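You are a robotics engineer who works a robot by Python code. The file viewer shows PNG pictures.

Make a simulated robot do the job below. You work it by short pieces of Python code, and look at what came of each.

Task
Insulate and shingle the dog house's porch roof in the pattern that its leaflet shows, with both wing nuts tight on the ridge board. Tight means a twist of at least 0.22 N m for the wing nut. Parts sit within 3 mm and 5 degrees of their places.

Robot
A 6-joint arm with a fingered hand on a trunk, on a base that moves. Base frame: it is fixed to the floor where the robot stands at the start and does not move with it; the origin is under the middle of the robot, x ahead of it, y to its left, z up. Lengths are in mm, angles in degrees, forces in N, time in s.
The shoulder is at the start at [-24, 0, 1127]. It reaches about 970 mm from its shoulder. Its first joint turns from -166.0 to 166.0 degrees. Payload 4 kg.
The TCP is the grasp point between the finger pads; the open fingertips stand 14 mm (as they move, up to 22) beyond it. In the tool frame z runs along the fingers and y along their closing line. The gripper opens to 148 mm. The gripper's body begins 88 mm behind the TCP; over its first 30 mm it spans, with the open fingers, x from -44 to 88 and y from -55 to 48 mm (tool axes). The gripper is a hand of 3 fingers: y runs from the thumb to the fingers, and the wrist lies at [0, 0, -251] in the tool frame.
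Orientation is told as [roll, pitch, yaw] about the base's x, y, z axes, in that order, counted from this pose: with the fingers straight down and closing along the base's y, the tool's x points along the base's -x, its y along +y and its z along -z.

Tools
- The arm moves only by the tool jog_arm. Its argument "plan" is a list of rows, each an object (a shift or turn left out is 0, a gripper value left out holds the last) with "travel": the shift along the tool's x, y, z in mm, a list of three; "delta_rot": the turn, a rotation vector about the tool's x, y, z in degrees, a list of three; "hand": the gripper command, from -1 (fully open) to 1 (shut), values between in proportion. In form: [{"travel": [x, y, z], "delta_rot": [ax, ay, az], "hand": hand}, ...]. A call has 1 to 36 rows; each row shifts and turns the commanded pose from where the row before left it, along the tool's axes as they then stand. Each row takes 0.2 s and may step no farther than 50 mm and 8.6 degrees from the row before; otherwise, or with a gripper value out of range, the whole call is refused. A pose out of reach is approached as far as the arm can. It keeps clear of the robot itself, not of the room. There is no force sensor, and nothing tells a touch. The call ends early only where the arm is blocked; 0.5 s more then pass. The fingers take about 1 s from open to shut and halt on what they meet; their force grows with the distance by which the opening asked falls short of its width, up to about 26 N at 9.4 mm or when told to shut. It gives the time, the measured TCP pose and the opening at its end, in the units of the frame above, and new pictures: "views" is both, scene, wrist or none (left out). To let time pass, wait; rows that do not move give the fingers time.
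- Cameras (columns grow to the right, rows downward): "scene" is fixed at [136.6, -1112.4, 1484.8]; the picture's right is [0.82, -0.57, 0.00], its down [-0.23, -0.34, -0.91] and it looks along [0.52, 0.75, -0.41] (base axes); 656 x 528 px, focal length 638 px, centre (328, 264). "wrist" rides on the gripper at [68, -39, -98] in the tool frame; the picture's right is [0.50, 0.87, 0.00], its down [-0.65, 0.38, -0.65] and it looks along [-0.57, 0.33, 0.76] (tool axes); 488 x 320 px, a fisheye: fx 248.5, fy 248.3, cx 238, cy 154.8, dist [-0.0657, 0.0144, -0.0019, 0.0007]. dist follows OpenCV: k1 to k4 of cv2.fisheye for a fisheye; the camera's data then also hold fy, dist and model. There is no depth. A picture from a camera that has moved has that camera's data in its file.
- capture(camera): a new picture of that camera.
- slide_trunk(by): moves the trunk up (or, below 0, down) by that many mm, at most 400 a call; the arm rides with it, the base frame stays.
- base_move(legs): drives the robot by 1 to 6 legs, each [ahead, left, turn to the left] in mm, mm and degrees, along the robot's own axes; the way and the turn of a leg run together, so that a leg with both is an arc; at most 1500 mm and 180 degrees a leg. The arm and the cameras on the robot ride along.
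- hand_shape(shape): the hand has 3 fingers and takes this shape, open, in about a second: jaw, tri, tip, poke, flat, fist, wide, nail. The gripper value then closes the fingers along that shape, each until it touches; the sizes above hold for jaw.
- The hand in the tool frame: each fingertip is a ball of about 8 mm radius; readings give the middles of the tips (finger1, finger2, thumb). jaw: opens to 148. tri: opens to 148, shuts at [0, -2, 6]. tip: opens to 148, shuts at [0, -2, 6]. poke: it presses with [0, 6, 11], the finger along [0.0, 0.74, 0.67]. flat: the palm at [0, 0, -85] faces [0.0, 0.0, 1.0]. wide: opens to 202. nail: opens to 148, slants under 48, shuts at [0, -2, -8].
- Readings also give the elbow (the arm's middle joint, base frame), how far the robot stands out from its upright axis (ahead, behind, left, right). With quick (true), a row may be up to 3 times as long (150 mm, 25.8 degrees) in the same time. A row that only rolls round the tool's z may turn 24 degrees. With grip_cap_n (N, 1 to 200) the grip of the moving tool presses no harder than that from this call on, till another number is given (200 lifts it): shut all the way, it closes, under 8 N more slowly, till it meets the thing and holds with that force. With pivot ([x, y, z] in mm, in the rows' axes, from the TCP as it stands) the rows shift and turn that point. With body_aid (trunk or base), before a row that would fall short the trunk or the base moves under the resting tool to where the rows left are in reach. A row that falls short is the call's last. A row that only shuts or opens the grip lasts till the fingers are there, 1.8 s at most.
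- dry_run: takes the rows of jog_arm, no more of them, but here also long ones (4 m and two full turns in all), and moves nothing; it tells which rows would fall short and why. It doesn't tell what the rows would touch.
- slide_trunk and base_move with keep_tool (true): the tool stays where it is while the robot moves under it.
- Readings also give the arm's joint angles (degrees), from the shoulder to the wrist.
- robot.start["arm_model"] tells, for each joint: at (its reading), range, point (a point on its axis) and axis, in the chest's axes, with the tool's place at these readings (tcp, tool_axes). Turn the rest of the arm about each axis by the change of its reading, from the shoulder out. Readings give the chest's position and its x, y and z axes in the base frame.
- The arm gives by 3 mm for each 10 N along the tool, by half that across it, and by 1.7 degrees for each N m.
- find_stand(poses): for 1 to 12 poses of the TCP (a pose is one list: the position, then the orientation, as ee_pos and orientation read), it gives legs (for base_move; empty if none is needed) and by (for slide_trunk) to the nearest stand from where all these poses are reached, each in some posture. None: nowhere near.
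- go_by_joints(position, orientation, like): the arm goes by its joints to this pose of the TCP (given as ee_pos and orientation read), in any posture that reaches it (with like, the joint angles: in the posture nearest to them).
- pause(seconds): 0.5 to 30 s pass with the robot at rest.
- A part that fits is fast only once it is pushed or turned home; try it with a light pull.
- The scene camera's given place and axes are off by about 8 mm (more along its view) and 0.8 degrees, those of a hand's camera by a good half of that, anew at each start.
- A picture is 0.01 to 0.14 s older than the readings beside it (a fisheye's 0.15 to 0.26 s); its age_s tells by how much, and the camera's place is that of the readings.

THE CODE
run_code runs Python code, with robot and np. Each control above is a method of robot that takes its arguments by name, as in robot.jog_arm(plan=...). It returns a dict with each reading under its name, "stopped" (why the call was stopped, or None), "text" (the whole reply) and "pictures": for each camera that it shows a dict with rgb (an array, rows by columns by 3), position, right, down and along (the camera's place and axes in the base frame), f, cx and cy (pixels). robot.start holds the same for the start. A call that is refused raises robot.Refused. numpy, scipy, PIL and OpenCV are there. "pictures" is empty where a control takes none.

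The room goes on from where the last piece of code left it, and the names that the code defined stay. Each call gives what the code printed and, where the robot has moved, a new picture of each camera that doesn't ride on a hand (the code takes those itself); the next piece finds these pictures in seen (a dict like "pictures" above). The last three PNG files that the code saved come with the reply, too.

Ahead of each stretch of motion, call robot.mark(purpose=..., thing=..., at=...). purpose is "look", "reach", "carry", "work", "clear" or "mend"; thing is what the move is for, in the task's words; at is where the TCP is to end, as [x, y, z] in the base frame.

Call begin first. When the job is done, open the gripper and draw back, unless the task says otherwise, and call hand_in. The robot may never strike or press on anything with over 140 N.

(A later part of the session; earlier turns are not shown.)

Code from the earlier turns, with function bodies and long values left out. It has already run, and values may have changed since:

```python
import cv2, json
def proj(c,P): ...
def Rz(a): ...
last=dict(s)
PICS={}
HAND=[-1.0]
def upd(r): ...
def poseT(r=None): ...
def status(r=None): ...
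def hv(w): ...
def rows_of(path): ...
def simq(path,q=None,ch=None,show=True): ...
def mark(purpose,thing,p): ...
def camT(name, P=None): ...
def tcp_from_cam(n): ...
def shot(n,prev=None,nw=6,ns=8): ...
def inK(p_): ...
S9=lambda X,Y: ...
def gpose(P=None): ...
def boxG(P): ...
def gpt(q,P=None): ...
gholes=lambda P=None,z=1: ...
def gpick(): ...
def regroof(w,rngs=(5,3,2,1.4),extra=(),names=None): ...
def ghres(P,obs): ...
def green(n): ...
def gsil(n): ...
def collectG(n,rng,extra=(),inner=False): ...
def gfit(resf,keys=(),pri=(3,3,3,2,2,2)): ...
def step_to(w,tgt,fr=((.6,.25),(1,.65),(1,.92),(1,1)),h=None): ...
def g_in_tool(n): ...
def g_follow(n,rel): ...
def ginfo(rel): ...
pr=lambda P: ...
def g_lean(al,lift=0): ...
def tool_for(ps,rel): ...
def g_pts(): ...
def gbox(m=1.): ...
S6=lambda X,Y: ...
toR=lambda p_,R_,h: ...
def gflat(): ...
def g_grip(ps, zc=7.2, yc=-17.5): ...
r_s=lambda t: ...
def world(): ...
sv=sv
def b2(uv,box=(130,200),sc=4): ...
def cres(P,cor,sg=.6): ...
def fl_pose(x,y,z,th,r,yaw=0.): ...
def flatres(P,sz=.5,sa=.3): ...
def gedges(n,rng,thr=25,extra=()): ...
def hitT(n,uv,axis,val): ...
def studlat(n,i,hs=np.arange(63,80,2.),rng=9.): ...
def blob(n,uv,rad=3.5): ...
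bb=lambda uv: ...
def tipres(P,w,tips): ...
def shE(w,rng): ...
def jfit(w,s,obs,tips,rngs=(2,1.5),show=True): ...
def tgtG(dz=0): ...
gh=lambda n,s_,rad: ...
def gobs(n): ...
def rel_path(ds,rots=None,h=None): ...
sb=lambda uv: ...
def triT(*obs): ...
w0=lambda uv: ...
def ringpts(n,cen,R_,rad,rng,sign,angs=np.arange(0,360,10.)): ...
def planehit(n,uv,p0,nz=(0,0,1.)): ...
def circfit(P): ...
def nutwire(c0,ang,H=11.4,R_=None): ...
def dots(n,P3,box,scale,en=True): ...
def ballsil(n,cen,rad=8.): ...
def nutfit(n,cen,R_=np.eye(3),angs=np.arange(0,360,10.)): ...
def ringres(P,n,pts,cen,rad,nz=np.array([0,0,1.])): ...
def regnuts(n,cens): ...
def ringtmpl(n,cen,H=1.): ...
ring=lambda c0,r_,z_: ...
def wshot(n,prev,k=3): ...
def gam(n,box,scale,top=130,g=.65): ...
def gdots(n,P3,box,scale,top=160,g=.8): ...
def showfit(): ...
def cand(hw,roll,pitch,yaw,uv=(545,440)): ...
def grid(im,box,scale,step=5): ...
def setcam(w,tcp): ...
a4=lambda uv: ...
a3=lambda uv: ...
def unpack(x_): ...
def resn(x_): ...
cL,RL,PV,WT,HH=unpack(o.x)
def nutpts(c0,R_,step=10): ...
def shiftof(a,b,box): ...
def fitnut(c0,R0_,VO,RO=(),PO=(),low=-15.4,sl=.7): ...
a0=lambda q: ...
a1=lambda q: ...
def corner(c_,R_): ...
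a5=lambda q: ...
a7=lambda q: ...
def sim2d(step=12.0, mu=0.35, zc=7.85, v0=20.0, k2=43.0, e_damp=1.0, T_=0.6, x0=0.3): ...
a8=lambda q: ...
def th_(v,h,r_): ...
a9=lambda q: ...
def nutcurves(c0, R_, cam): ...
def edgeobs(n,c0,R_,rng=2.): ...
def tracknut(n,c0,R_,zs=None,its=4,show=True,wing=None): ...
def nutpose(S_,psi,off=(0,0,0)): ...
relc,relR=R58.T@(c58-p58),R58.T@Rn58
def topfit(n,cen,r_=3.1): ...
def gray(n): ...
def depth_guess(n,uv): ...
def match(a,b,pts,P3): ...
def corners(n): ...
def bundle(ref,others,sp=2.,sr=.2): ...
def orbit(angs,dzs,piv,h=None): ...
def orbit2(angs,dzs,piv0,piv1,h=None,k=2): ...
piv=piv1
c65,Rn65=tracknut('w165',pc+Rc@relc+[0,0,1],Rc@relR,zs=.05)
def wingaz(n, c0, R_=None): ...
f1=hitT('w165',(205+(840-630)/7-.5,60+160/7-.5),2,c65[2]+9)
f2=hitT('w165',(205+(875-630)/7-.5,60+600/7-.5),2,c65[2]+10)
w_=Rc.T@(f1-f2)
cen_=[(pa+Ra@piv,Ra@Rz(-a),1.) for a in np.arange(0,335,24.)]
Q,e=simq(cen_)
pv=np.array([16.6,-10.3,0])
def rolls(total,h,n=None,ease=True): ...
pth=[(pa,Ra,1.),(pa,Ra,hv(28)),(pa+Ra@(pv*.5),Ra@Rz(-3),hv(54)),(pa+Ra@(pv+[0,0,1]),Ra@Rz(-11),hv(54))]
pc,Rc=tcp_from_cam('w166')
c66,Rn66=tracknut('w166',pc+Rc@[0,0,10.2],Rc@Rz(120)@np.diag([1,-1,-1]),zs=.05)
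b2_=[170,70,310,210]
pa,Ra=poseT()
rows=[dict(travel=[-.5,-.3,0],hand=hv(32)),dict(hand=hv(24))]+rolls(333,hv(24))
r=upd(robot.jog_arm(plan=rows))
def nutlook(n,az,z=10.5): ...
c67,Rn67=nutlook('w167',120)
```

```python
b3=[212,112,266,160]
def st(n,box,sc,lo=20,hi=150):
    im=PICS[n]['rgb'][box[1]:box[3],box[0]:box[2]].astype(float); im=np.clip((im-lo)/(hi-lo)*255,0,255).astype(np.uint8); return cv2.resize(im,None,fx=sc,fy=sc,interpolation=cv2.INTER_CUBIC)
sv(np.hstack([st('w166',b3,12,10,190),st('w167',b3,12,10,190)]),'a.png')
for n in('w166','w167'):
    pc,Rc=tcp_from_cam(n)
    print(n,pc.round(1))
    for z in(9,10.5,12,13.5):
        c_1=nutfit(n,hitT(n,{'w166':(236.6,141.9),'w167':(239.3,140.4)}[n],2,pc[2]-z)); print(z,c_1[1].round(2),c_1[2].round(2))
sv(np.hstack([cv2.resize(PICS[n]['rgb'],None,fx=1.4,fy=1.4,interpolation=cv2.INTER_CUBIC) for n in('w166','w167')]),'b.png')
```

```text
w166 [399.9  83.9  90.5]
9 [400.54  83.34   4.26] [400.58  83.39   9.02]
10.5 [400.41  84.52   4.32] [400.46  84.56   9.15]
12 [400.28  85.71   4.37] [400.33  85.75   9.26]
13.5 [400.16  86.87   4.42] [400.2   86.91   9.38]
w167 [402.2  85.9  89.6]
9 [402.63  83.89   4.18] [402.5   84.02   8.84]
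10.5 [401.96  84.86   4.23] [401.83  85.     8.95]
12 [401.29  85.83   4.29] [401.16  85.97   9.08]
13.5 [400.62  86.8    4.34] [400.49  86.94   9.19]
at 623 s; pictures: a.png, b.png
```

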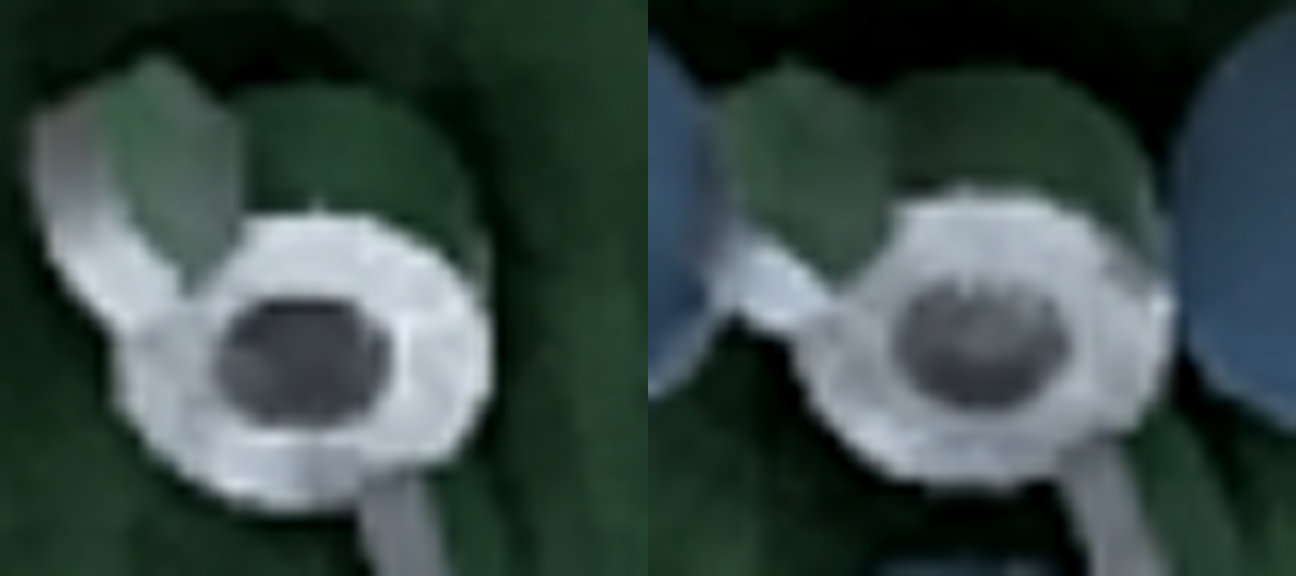

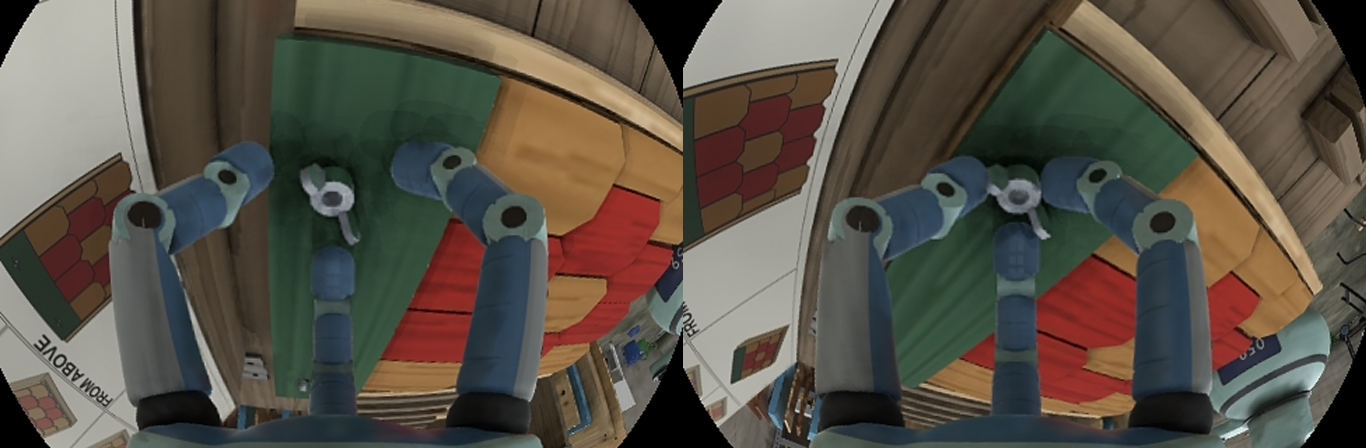

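```python
pa,Ra=poseT()
mark('work','wing nut',pa+[0,0,-5])
rows=[dict(hand=hv(44),delta_rot=[0,0,-1]),dict(hand=hv(54),delta_rot=[0,0,-6],travel=[0,0,2.5])]+rolls(-293,hv(54),n=13,ease=False)+[dict(hand=hv(54),delta_rot=[0,0,-7],travel=[0,0,2.5])]
r=upd(robot.jog_arm(plan=rows)); HAND[0]=hv(54); status(r); print(r['fingertips'])
shot('168',None,6,6)
c68,Rn68=nutlook('w168',60,7.7)
sv(np.hstack([gam('w168',b2_,5,170,.8),gdots('w168',nutpts(c68,Rn68),b2_,5,170,.8)]),'b.png')
sv(gam('s168',[350,235,420,305],12,200,.8),'c.png')
```

```text
t 626.5 T [402.05  83.61  86.1 ] z [-0.003, -0.002, -1.0] y [-0.641, 0.767, -0.0] w 54.6 q [  10.   66.   27.    1.   80. -140.] stop None
[[29.9, 17.3, 5.7], [-30.0, 17.5, 5.5], [0.3, -34.7, 5.6]]
w168 top in tool [-1.88  0.11  7.71] tilt [ 1.7 -0.6] px [236.49 146.43]
at 627 s; pictures: scene, b.png, c.png
```

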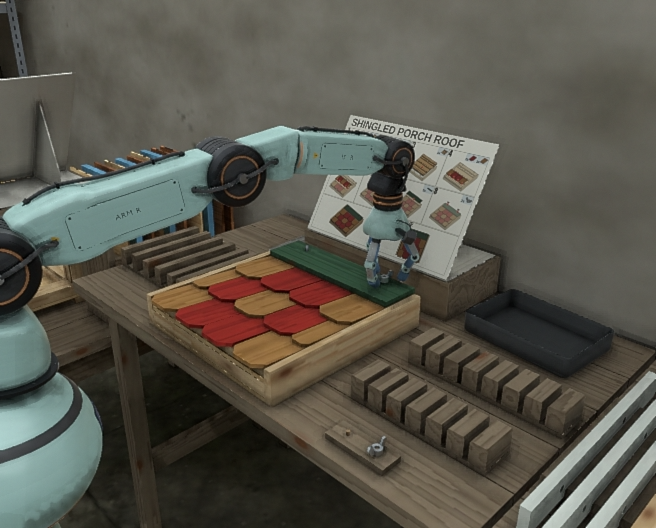

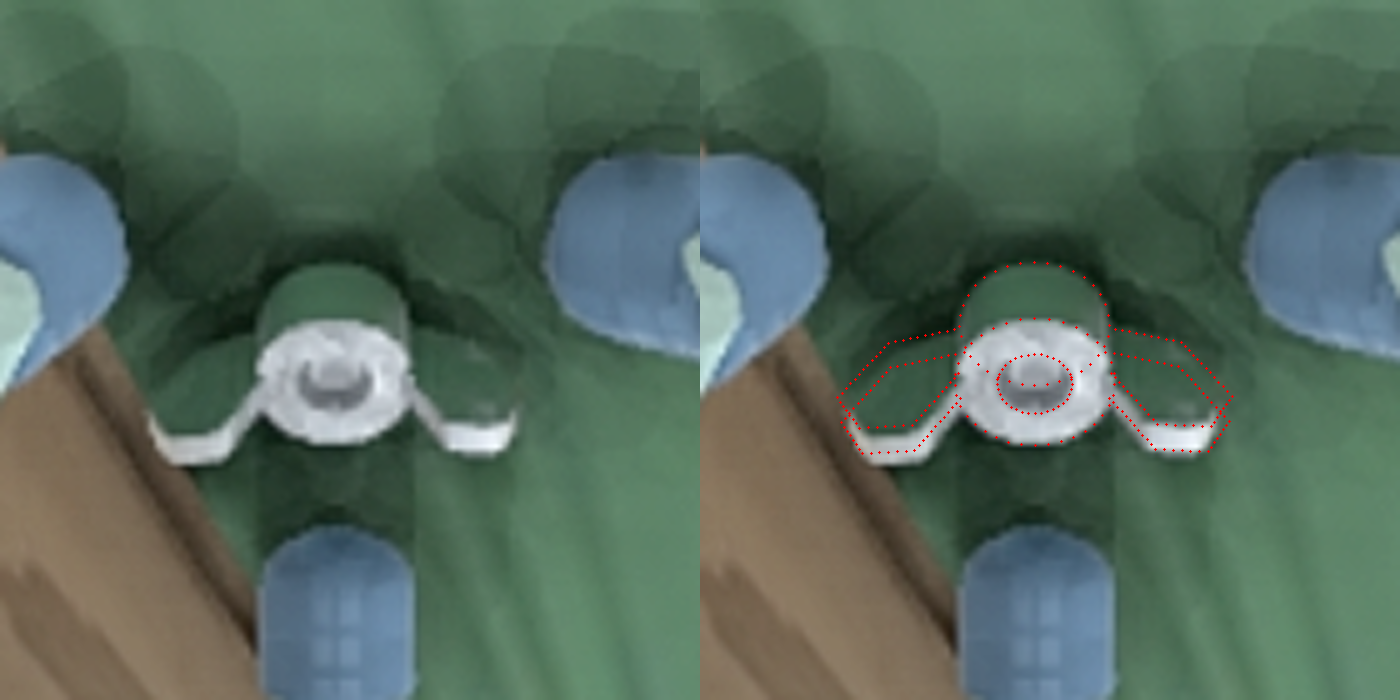

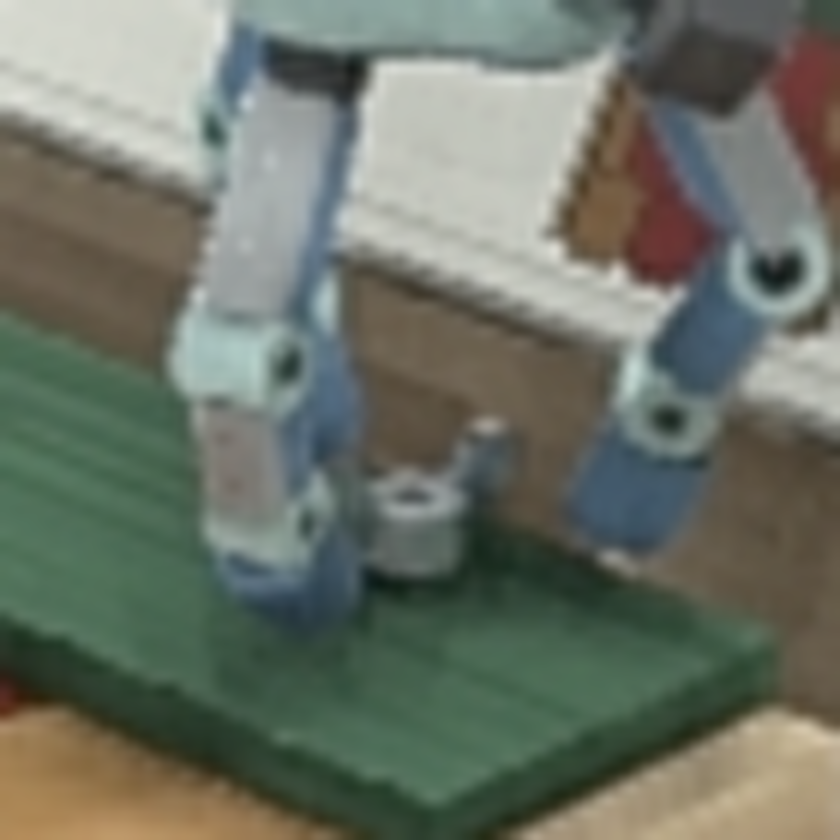

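```python
pa,Ra=poseT()
mark('work','wing nut',pa)
rows=[dict(travel=[-.6,-.3,0],delta_rot=[0,0,-2],hand=hv(30)),dict(hand=hv(17))]+rolls(240,hv(17))
r=upd(robot.jog_arm(plan=rows,grip_cap_n=10)); HAND[0]=hv(17); status(r); print(r['fingertips'],r['orientation'])
shot('169',None,6,6)
c69,Rn69=nutlook('w169',60,7.7)
sv(np.hstack([gam('w169',b2_,5,170,.8),gdots('w169',nutpts(c69,Rn69),b2_,5,170,.8)]),'b.png')
sv(gam('s169',[350,235,420,305],12,200,.8),'c.png')
```

```text
t 630.7 T [402.46  84.25  87.5 ] z [-0.007, 0.001, -1.0] y [-0.317, -0.948, 0.002] w 21.1 q [10. 67. 25.  1. 81. 98.] stop None
[[13.9, 5.1, 4.1], [-12.5, 8.2, 4.1], [0.4, -15.0, 3.2]] [0.1, -0.4, 171.5]
w169 top in tool [-1.7   0.48  7.71] tilt [-6.4 -3.3] px [237.22 146.47]
at 631 s; pictures: scene, b.png, c.png
```

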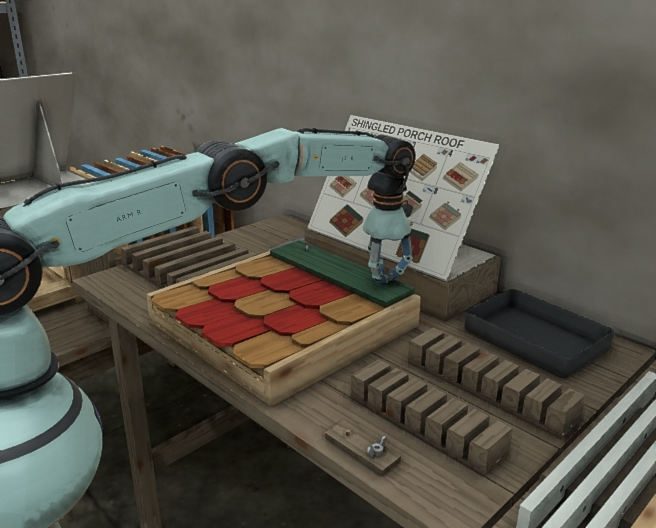

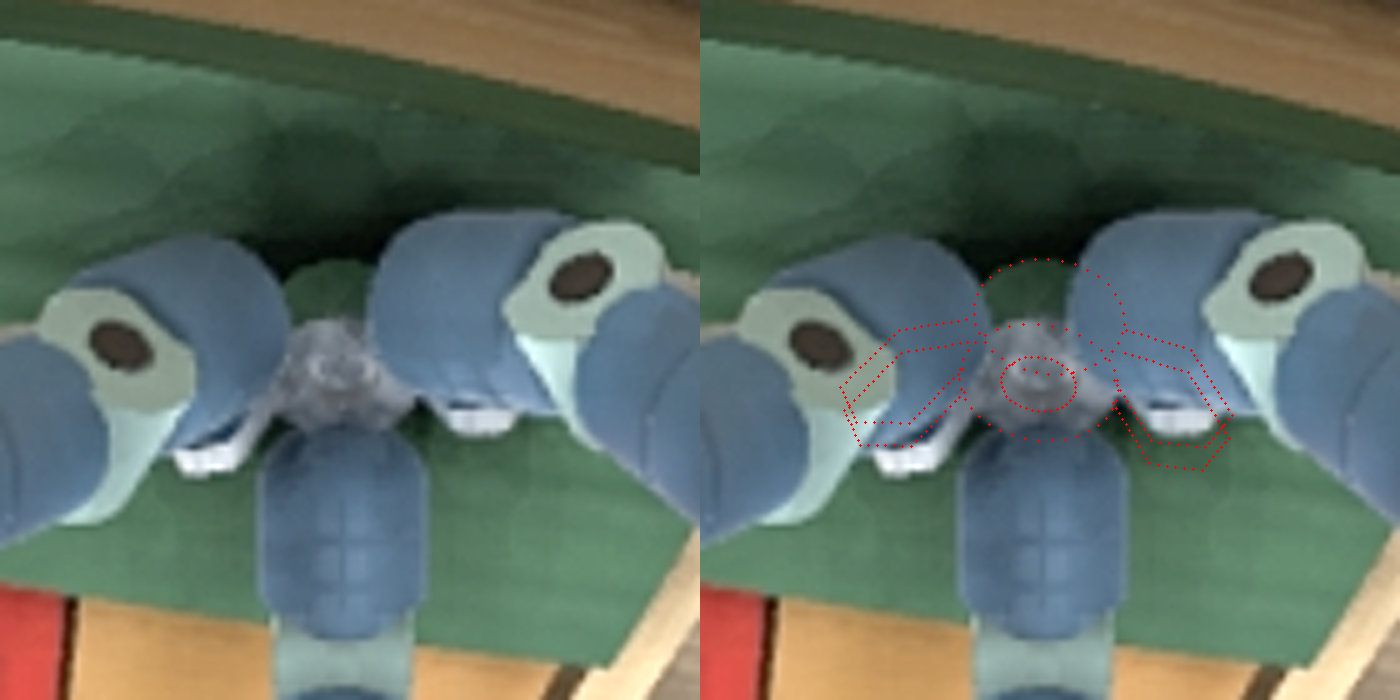

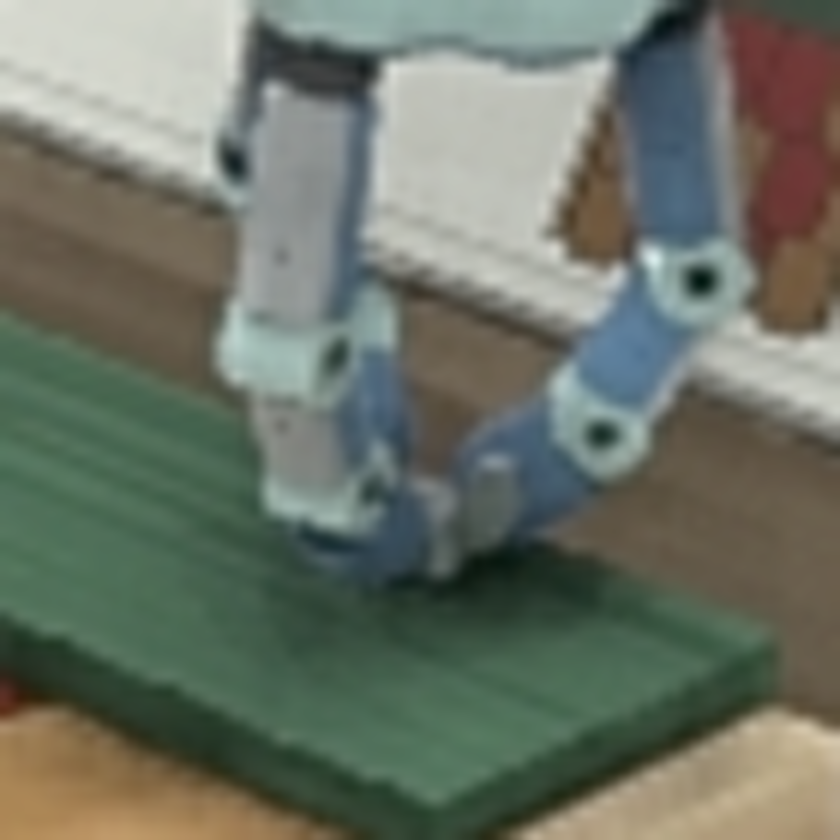

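```python
pa,Ra=poseT()
mark('work','wing nut',pa)
def rewind(total,dz=0.):
    return [dict(hand=hv(42),delta_rot=[0,0,-1],travel=[0,0,dz]),dict(hand=hv(54),delta_rot=[0,0,-7])]+rolls(-(total-8)+10,hv(54),ease=False)+[dict(hand=hv(54),delta_rot=[0,0,-10])]
rows=rolls(70,hv(17))+rewind(309)
r=upd(robot.jog_arm(plan=rows)); HAND[0]=hv(54); status(r); print(r['fingertips'],r['orientation'])
shot('170',None,6,6)
c70,Rn70=nutlook('w170',0,6.)
sv(np.hstack([gam('w170',b2_,5,170,.8),gdots('w170',nutpts(c70,Rn70),b2_,5,170,.8)]),'b.png')
sv(np.hstack([gam(n,[368,260,402,294],16,200,.8) for n in('s159','s168','s170')]),'c.png')
```

```text
t 635.5 T [402.43  85.78  86.5 ] z [-0.005, -0.002, -1.0] y [-0.657, 0.754, 0.002] w 54.9 q [  10.   67.   26.    1.   80. -142.] stop None
[[30.3, 17.0, 6.7], [-30.1, 17.8, 6.0], [-0.4, -34.7, 6.0]] [0.1, 0.3, 51.1]
w170 top in tool [ 1.22 -0.88  6.03] tilt [ 2.9 -2. ] px [237.72 143.96]
at 636 s; pictures: scene, b.png, c.png
```

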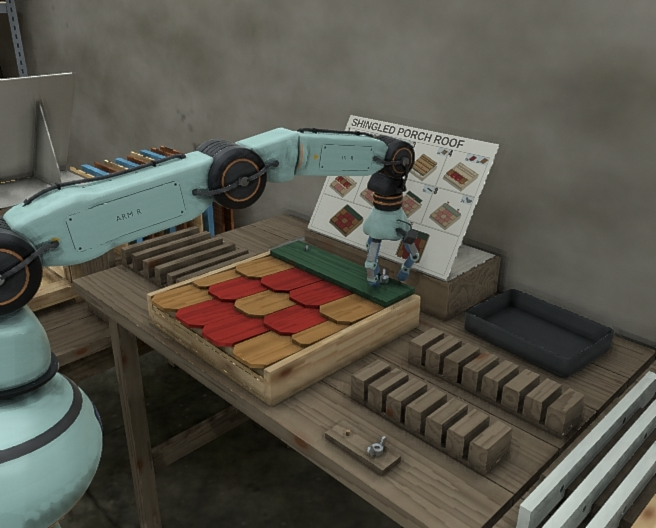

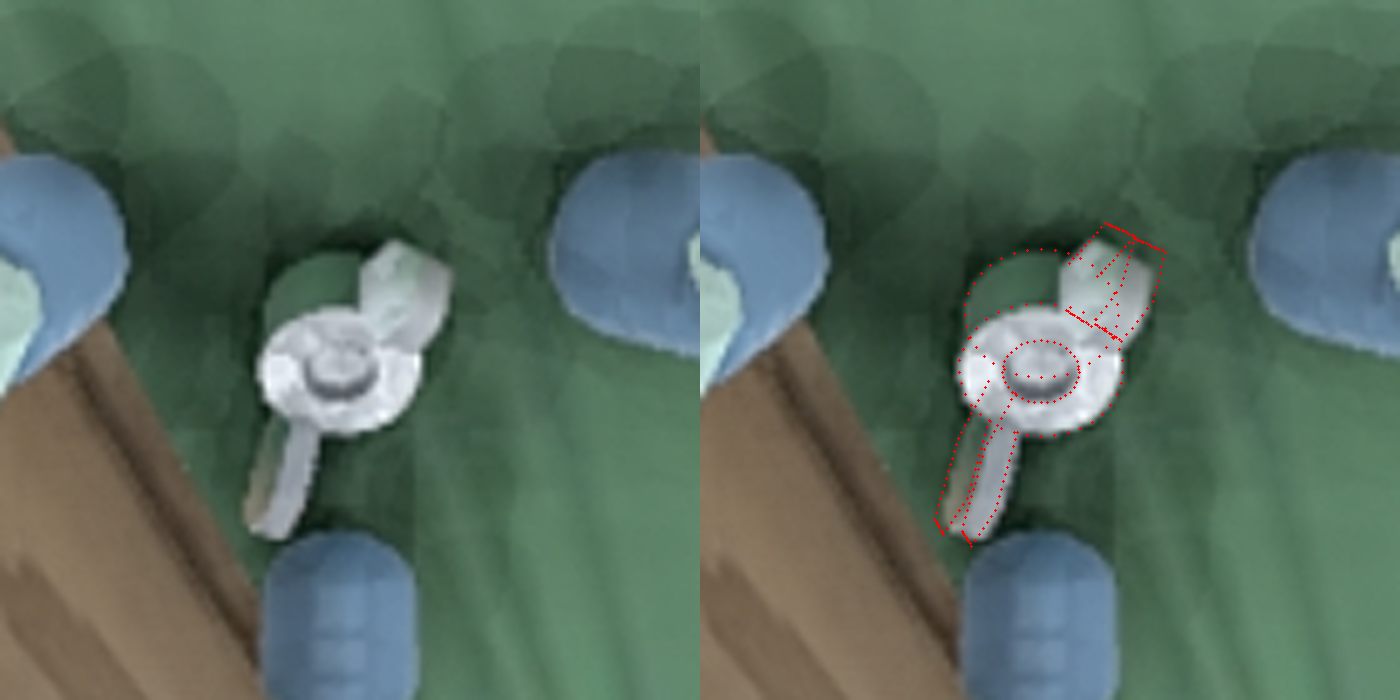

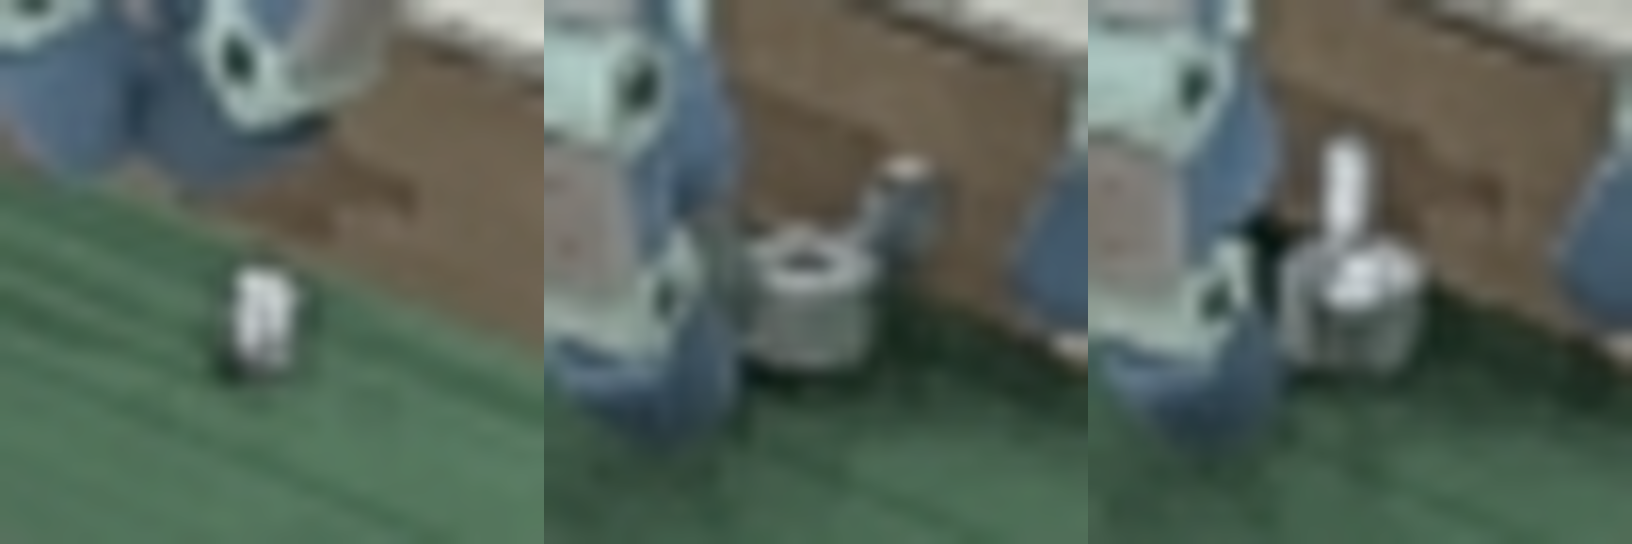

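```python
pa,Ra=poseT()
mark('work','wing nut',pa)
rows=[dict(travel=[.3,-.3,0],hand=hv(32)),dict(hand=hv(19))]+rolls(309,hv(19))+rewind(303)
r=upd(robot.jog_arm(plan=rows)); HAND[0]=hv(54); status(r); print(r['fingertips'],r['orientation'])
shot('171',None,6,6)
c71,Rn71=nutlook('w171',120,7.5)
sv(np.hstack([gam('w171',b2_,5,170,.8),gdots('w171',nutpts(c71,Rn71),b2_,5,170,.8)]),'b.png')
sv(np.hstack([gam(n,[368,260,402,294],16,200,.8) for n in('s168','s170','s171')]),'c.png')
```

```text
t 644.1 T [403.65  84.65  87.6 ] z [0.0, 0.0, -1.0] y [-0.576, 0.817, 0.0] w 53.5 q [  10.   67.   25.    1.   81. -136.] stop None
[[30.3, 17.0, 6.7], [-31.2, 18.3, 6.2], [-0.4, -34.7, 6.0]] [0.0, 0.0, 45.2]
w171 top in tool [ 1.64 -0.05  7.53] tilt [2.6 3.1] px [239.35 142.38]
at 645 s; pictures: scene, b.png, c.png
```

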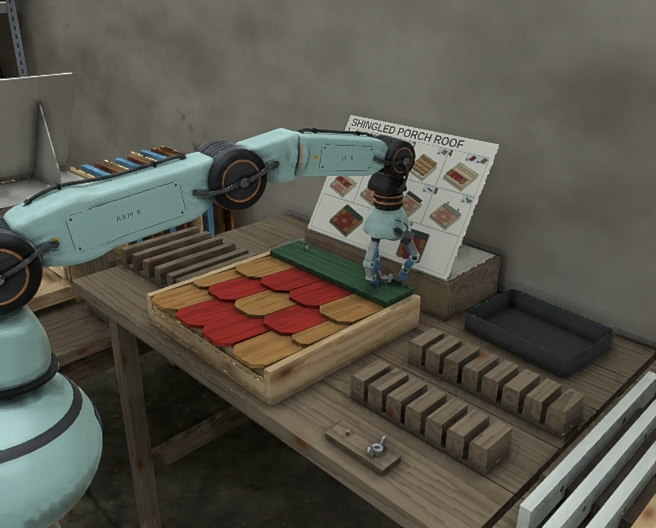

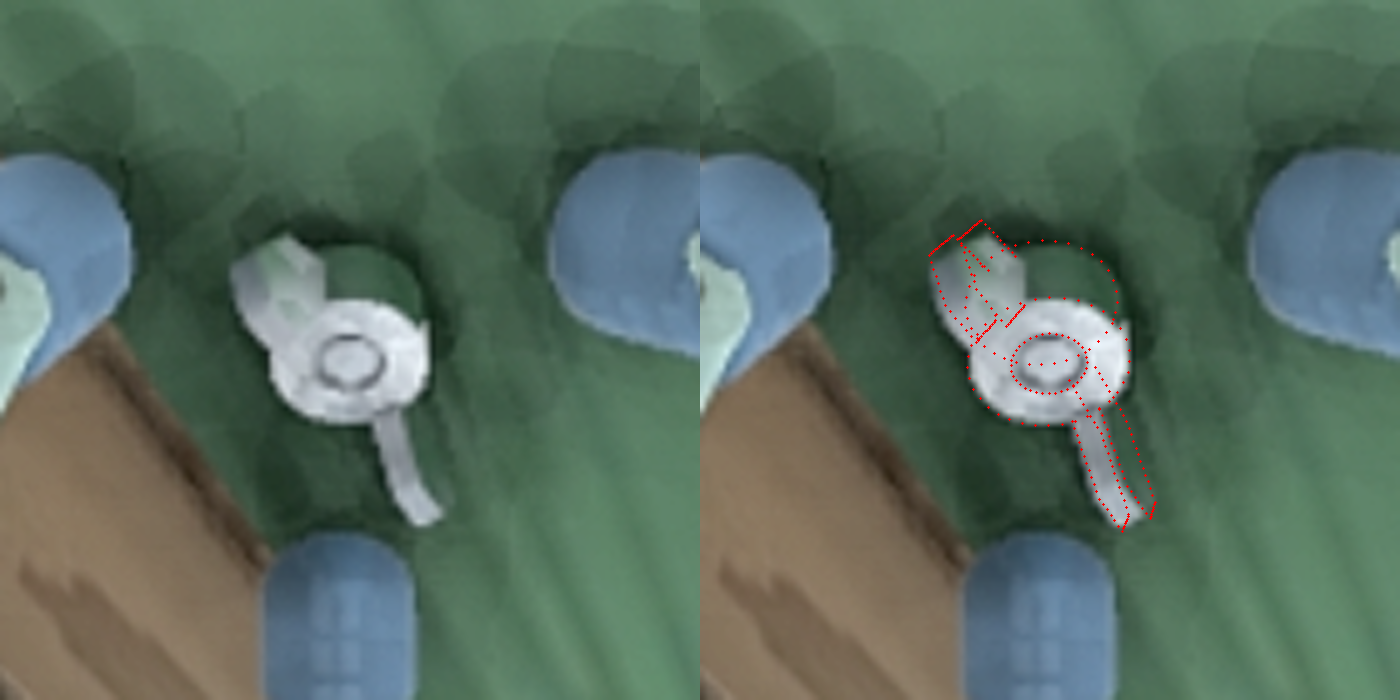

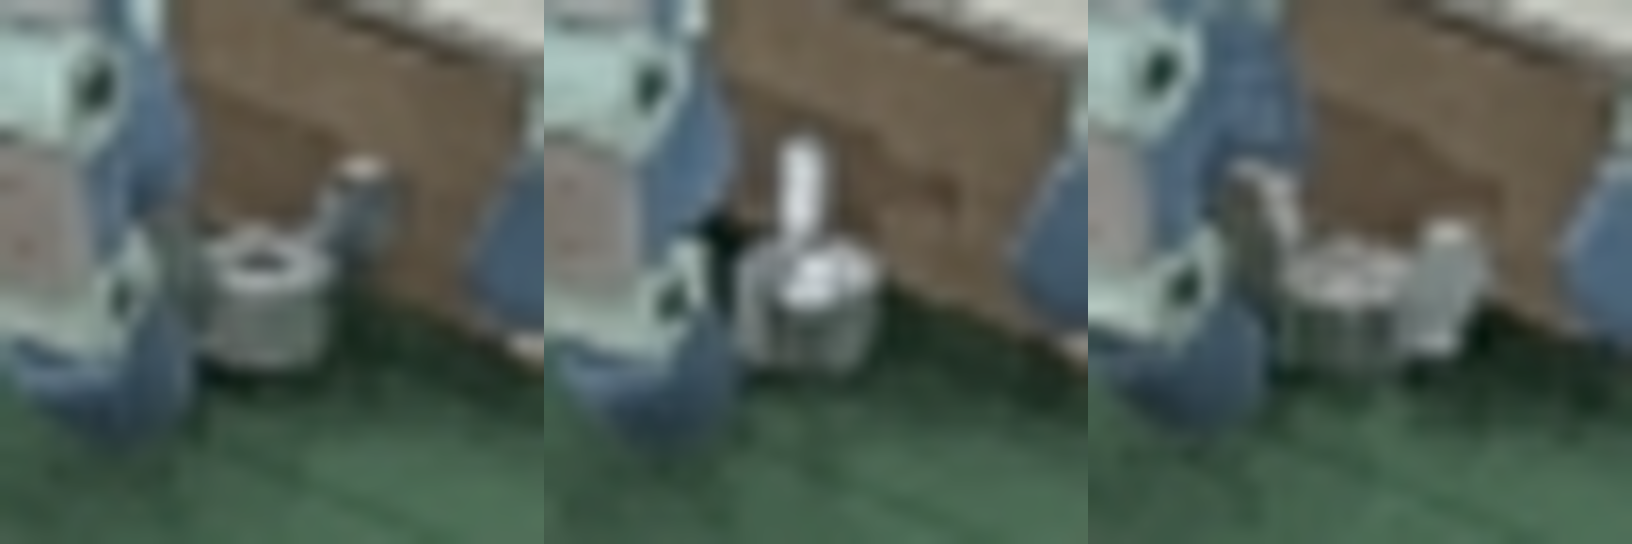

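```python
pa,Ra=poseT()
mark('work','wing nut',pa)
rows=[dict(travel=[.5,.3,.7],hand=hv(32)),dict(hand=hv(19))]+rolls(85,hv(19))
r=upd(robot.jog_arm(plan=rows,grip_cap_n=8)); HAND[0]=hv(19); status(r); print(r['fingertips'],r['orientation'],r['joint angles'])
shot('172',None,6,6)
c72,Rn72=nutlook('w172',120,8.)
sv(np.hstack([gam('w172',b2_,5,170,.8),gdots('w172',nutpts(c72,Rn72),b2_,5,170,.8)]),'b.png')
```

```text
t 647.3 T [402.4   82.74  85.1 ] z [0.001, -0.001, -1.0] y [0.768, 0.64, 0.0] w 22.1 q [ 10.  66.  27.   1.  79. -50.] stop None
[[12.9, 8.5, 4.1], [-12.5, 5.8, 4.2], [0.6, -16.2, 4.1]] [0.0, -0.1, -40.2] [10.5, 66.0, 0.0, 27.2, 1.3, 79.4, -50.4]
w172 top in tool [-0.05  1.06  8.  ] tilt [8.5 2.5] px [239.54 144.62]
at 648 s; pictures: scene, b.png
```

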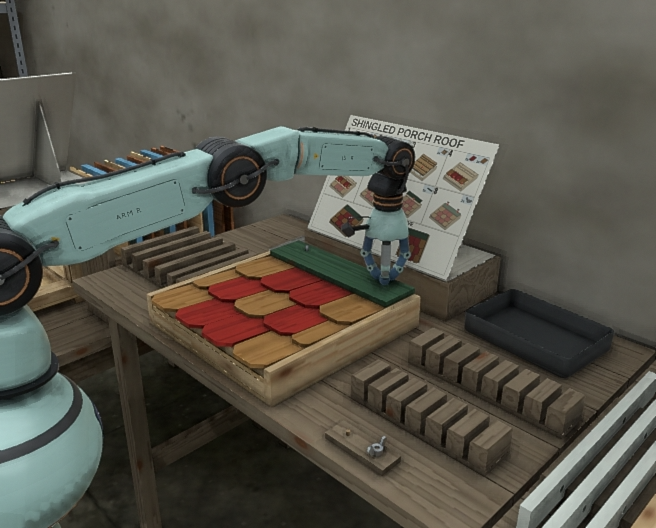

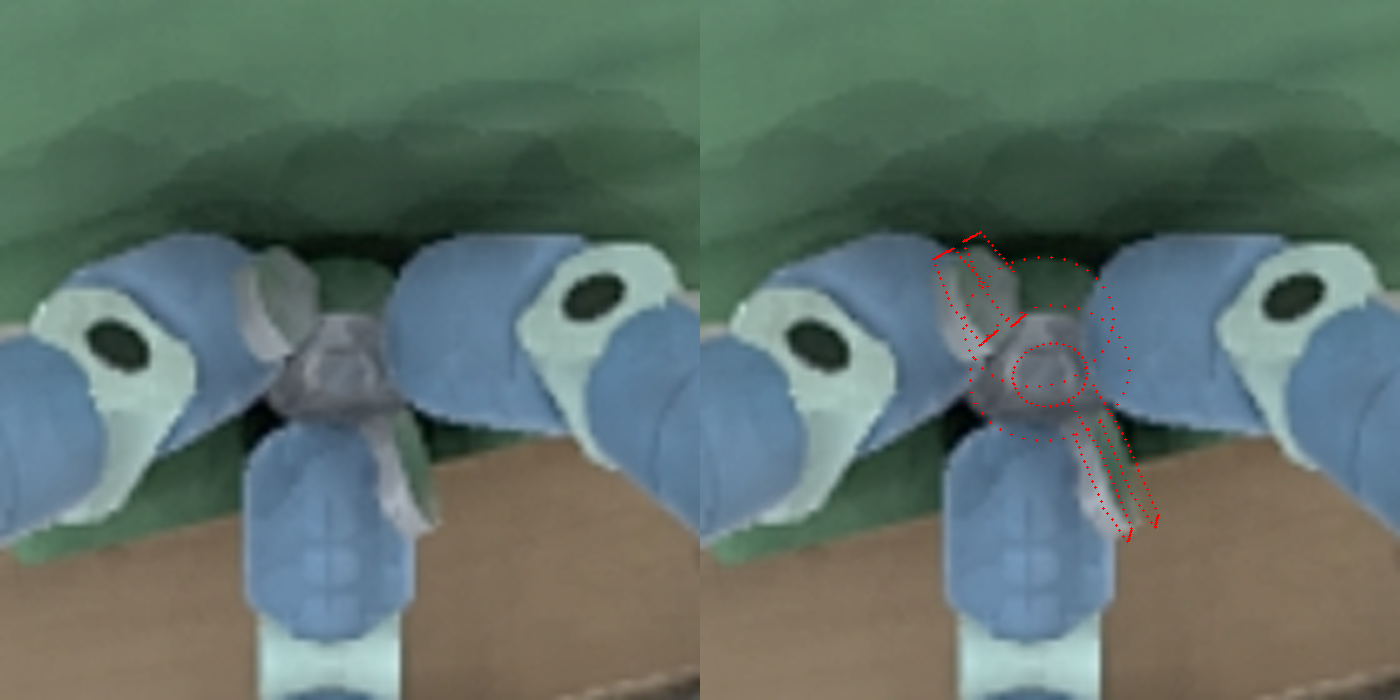

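```python
def turn(n,prev,ang,h=None,**kw):
    h=HAND[0] if h is None else h; j0=last['joint angles'][6]
    r=upd(robot.jog_arm(plan=rolls(ang,h,n=max(3,int(np.ceil(ang/23.9))+1)),**kw)); HAND[0]=h; status(r); print(r['fingertips'],r['orientation'],'dJ7',round(r['joint angles'][6]-j0,1))
    shot(n,None,5,4)
    sv(np.hstack([gam('w'+prev,b2_,5,170,.8),gam('w'+n,b2_,5,170,.8)]),'b.png')
turn('173','172',75)
```

```text
t 649.4 T [401.86  82.53  85.2 ] z [-0.005, -0.001, -1.0] y [0.815, -0.579, -0.003] w 21.4 q [11. 67. 26.  1. 80. 25.] stop None
[[13.6, 7.3, 3.8], [-12.1, 6.8, 4.3], [0.6, -16.2, 4.1]] [-0.2, -0.2, -115.4] dJ7 75.1
at 650 s; pictures: scene, b.png
```

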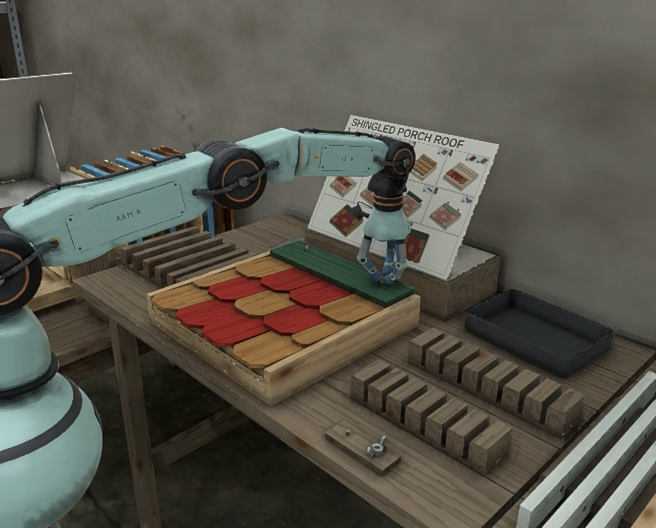

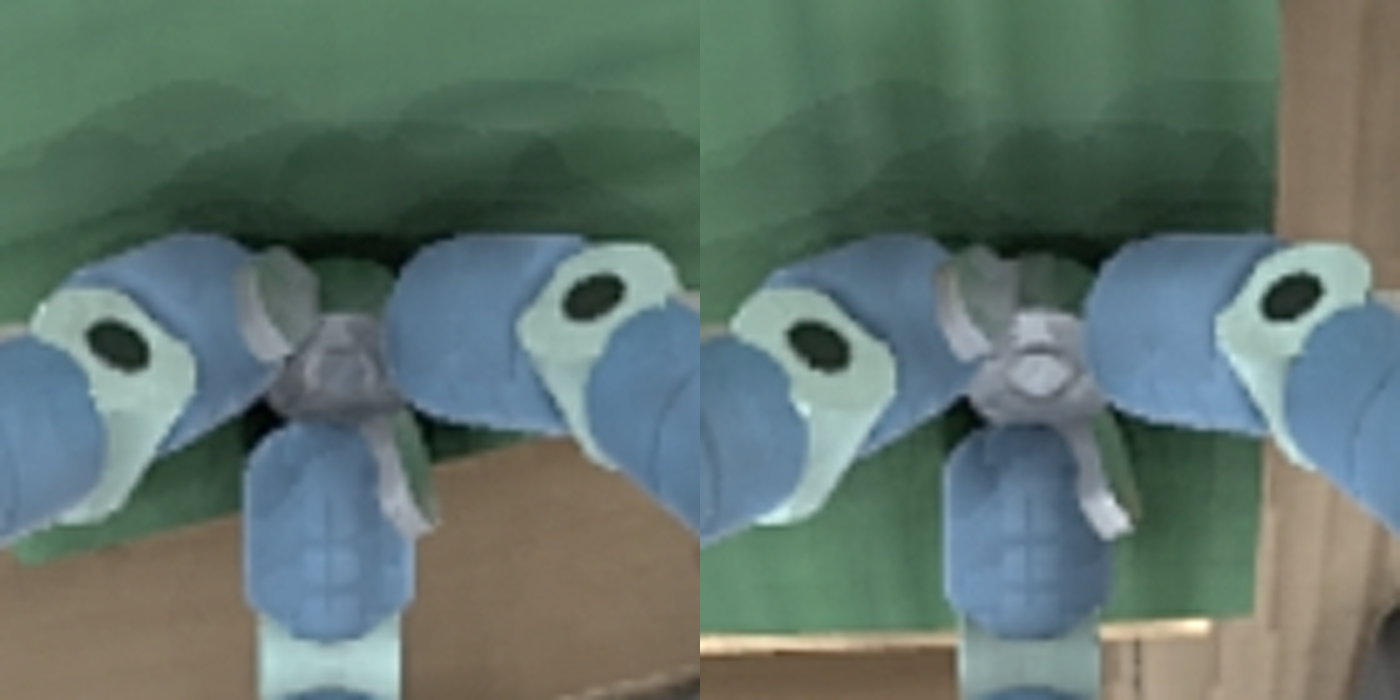

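```python
turn('174','173',70)
```

```text
t 651.3 T [400.41  84.11  85.4 ] z [-0.004, -0.002, -1.0] y [-0.262, -0.965, 0.003] w 22.2 q [10. 66. 27.  1. 80. 95.] stop None
[[13.7, 8.0, 4.3], [-13.4, 6.1, 4.0], [0.6, -16.2, 4.1]] [0.2, -0.2, 174.8] dJ7 69.9
at 652 s; pictures: scene, b.png
```

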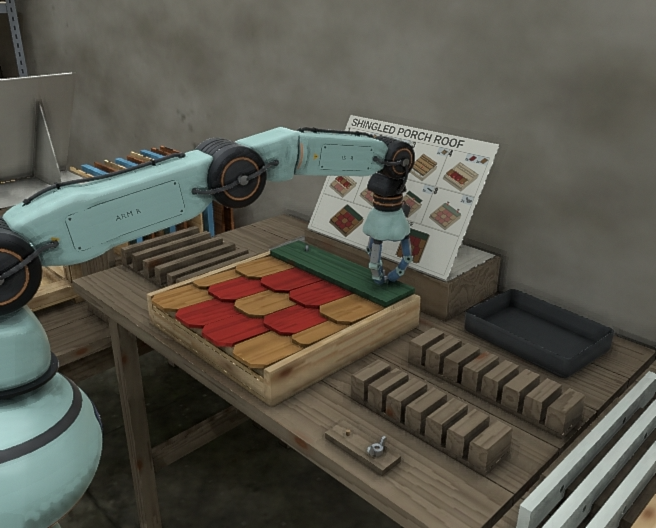

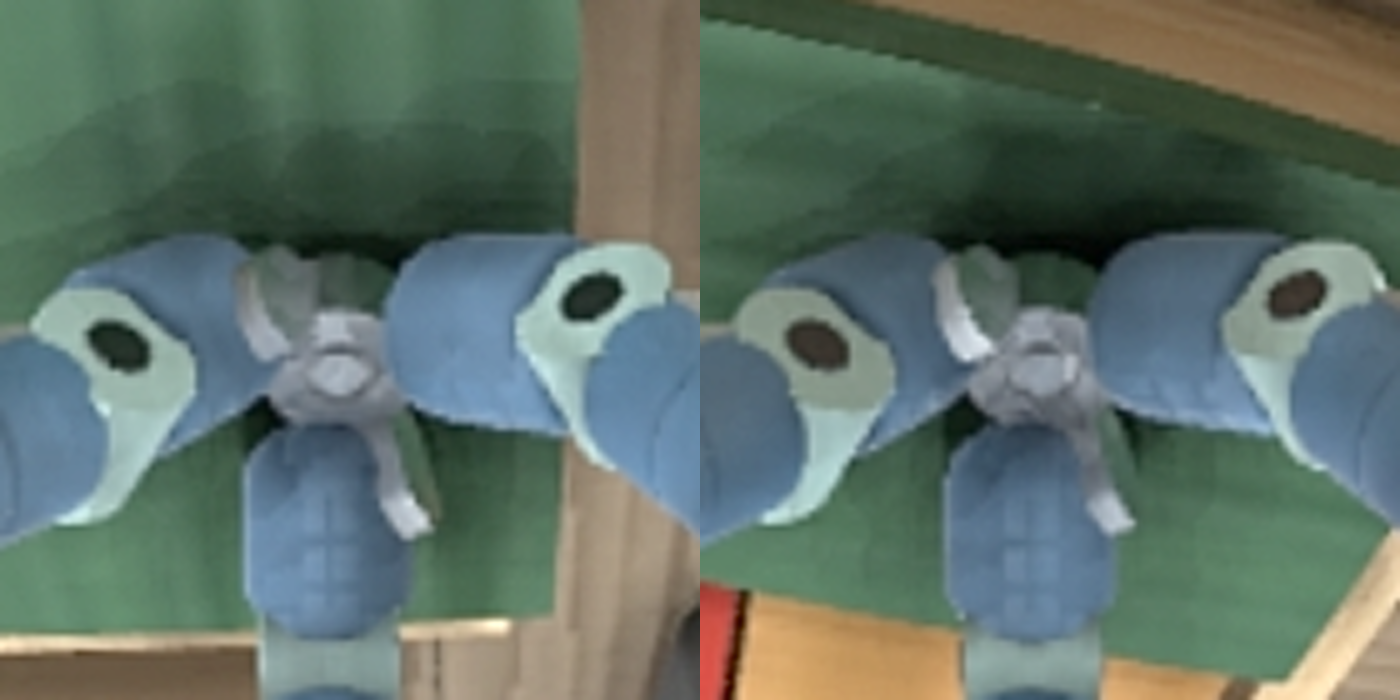

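```python
turn('175','174',40)
```

```text
t 652.7 T [403.73  84.54  86.4 ] z [-0.008, 0.003, -1.0] y [-0.82, -0.572, 0.005] w 21.5 q [ 10.  67.  25.   1.  81. 134.] stop None
[[13.7, 8.0, 4.3], [-12.9, 6.8, 3.8], [0.0, -15.2, 5.0]] [0.3, -0.4, 134.9] dJ7 39.8
at 653 s; pictures: scene, b.png
```

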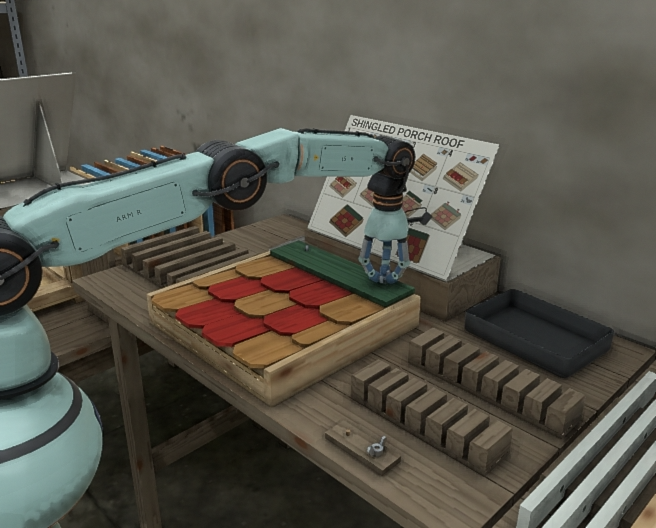

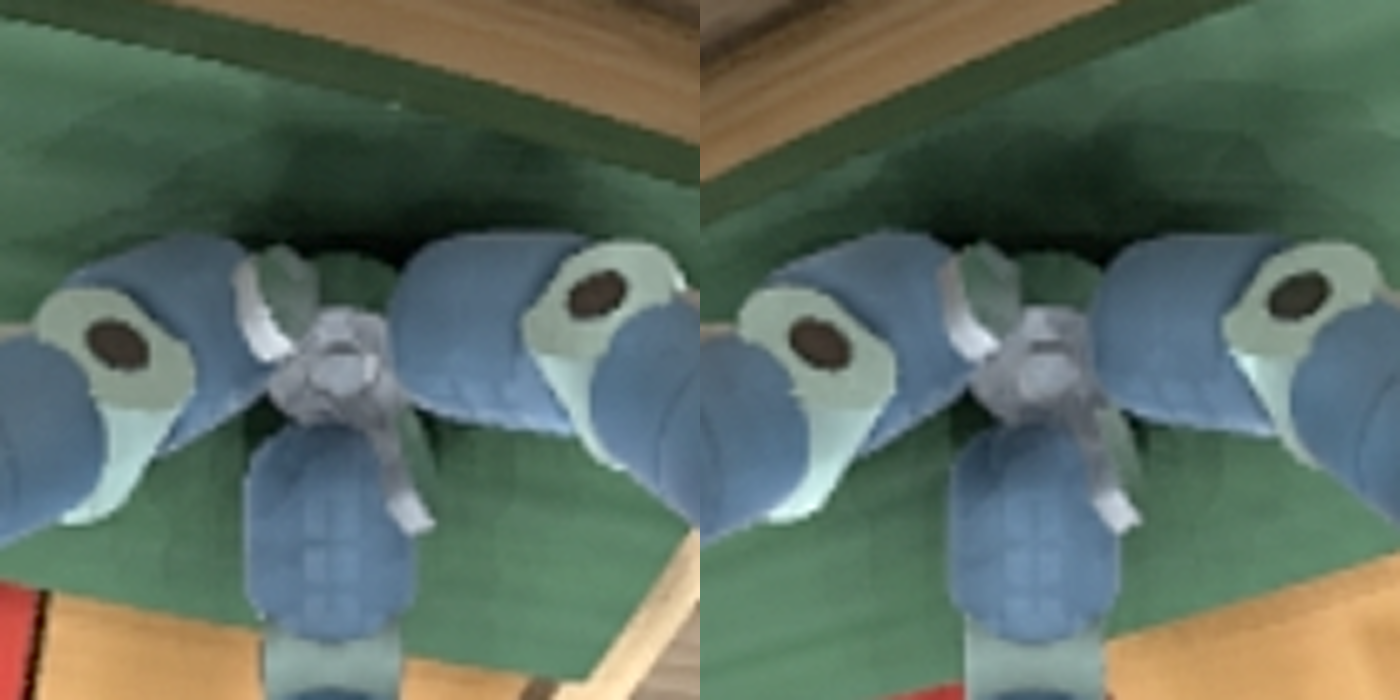

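```python
turn('176','175',34)
```

```text
t 654.2 T [403.93  84.5   86.9 ] z [-0.003, -0.0, -1.0] y [-1.0, -0.016, 0.003] w 20.7 q [ 10.  66.  26.   1.  80. 169.] stop None
[[12.1, 6.8, 3.5], [-11.5, 5.7, 3.8], [0.0, -15.2, 5.0]] [0.2, 0.0, 100.9] dJ7 34.0
at 655 s; pictures: scene, b.png
```

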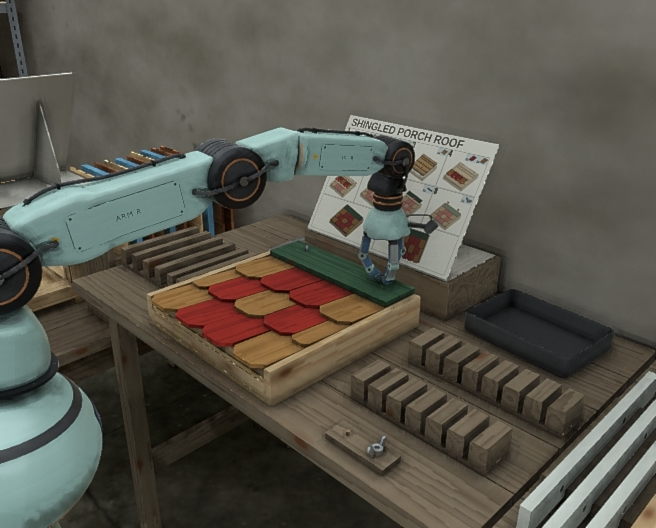

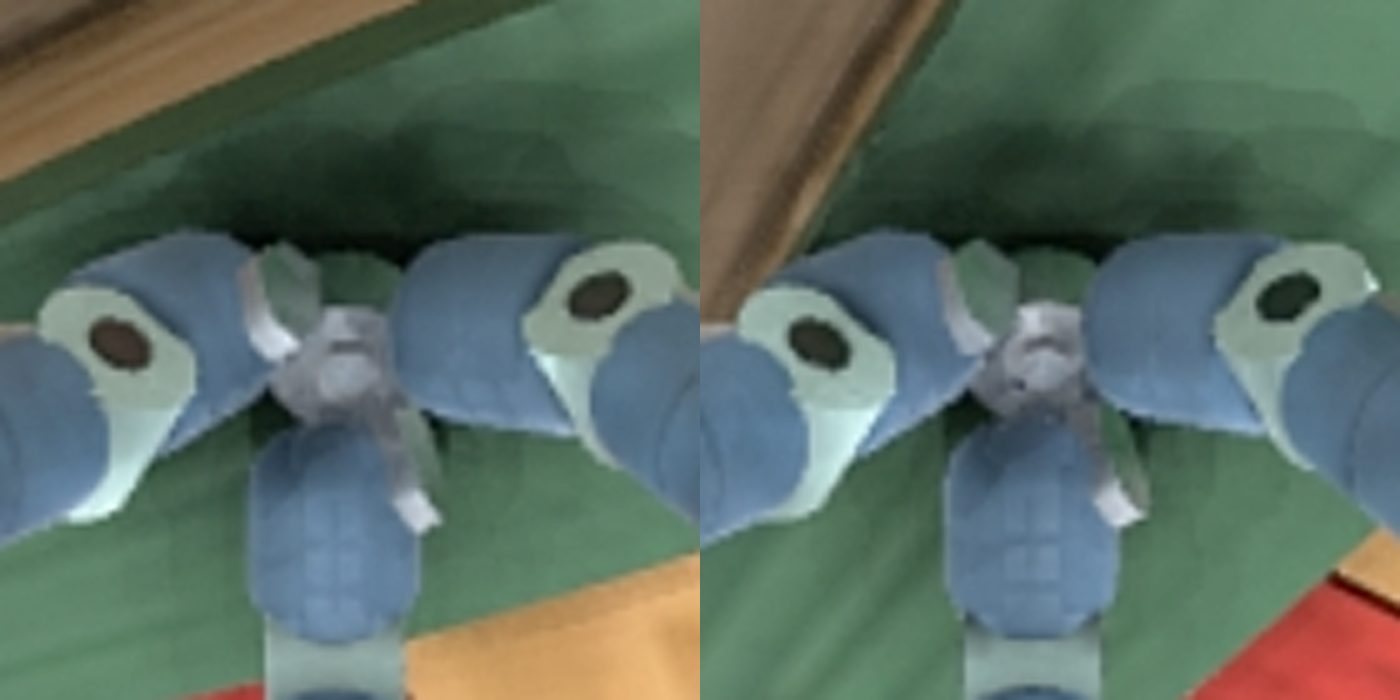

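```python
pa,Ra=poseT()
mark('work','wing nut',pa+[0,0,-1.2])
rows=rewind(179); rows[-1]['delta_rot']=[0,0,-8]; rows[-2]['delta_rot'][2]-=2; rows[-1]['travel']=[0,0,1.2]; print([round(x_['delta_rot'][2],1) for x_ in rows])
r=upd(robot.jog_arm(plan=rows)); HAND[0]=hv(54); status(r); print(r['fingertips'],r['orientation'])
shot('177',None,6,6)
c77,Rn77=nutlook('w177',120,8.)
sv(np.hstack([gam('w177',b2_,5,170,.8),gdots('w177',nutpts(c77,Rn77),b2_,5,170,.8)]),'b.png')
sv(np.hstack([gam(n,[368,260,402,294],16,200,.8) for n in('s168','s171','s177')]),'c.png')
```

```text
[-1, -7, -23.0, -23.0, -23.0, -23.0, -23.0, -23.0, -25.0, -8]
Traceback (most recent call last):
  File "code334", line 4, in <module>
    r=upd(robot.jog_arm(plan=rows)); HAND[0]=hv(54); status(r); print(r['fingertips'],r['orientation'])
          ~~~~~~~~~~~~~^^^^^^^^^^^
Refused: row 9 steps farther than a row can; nothing moved
at 655 s; pictures: scene
```

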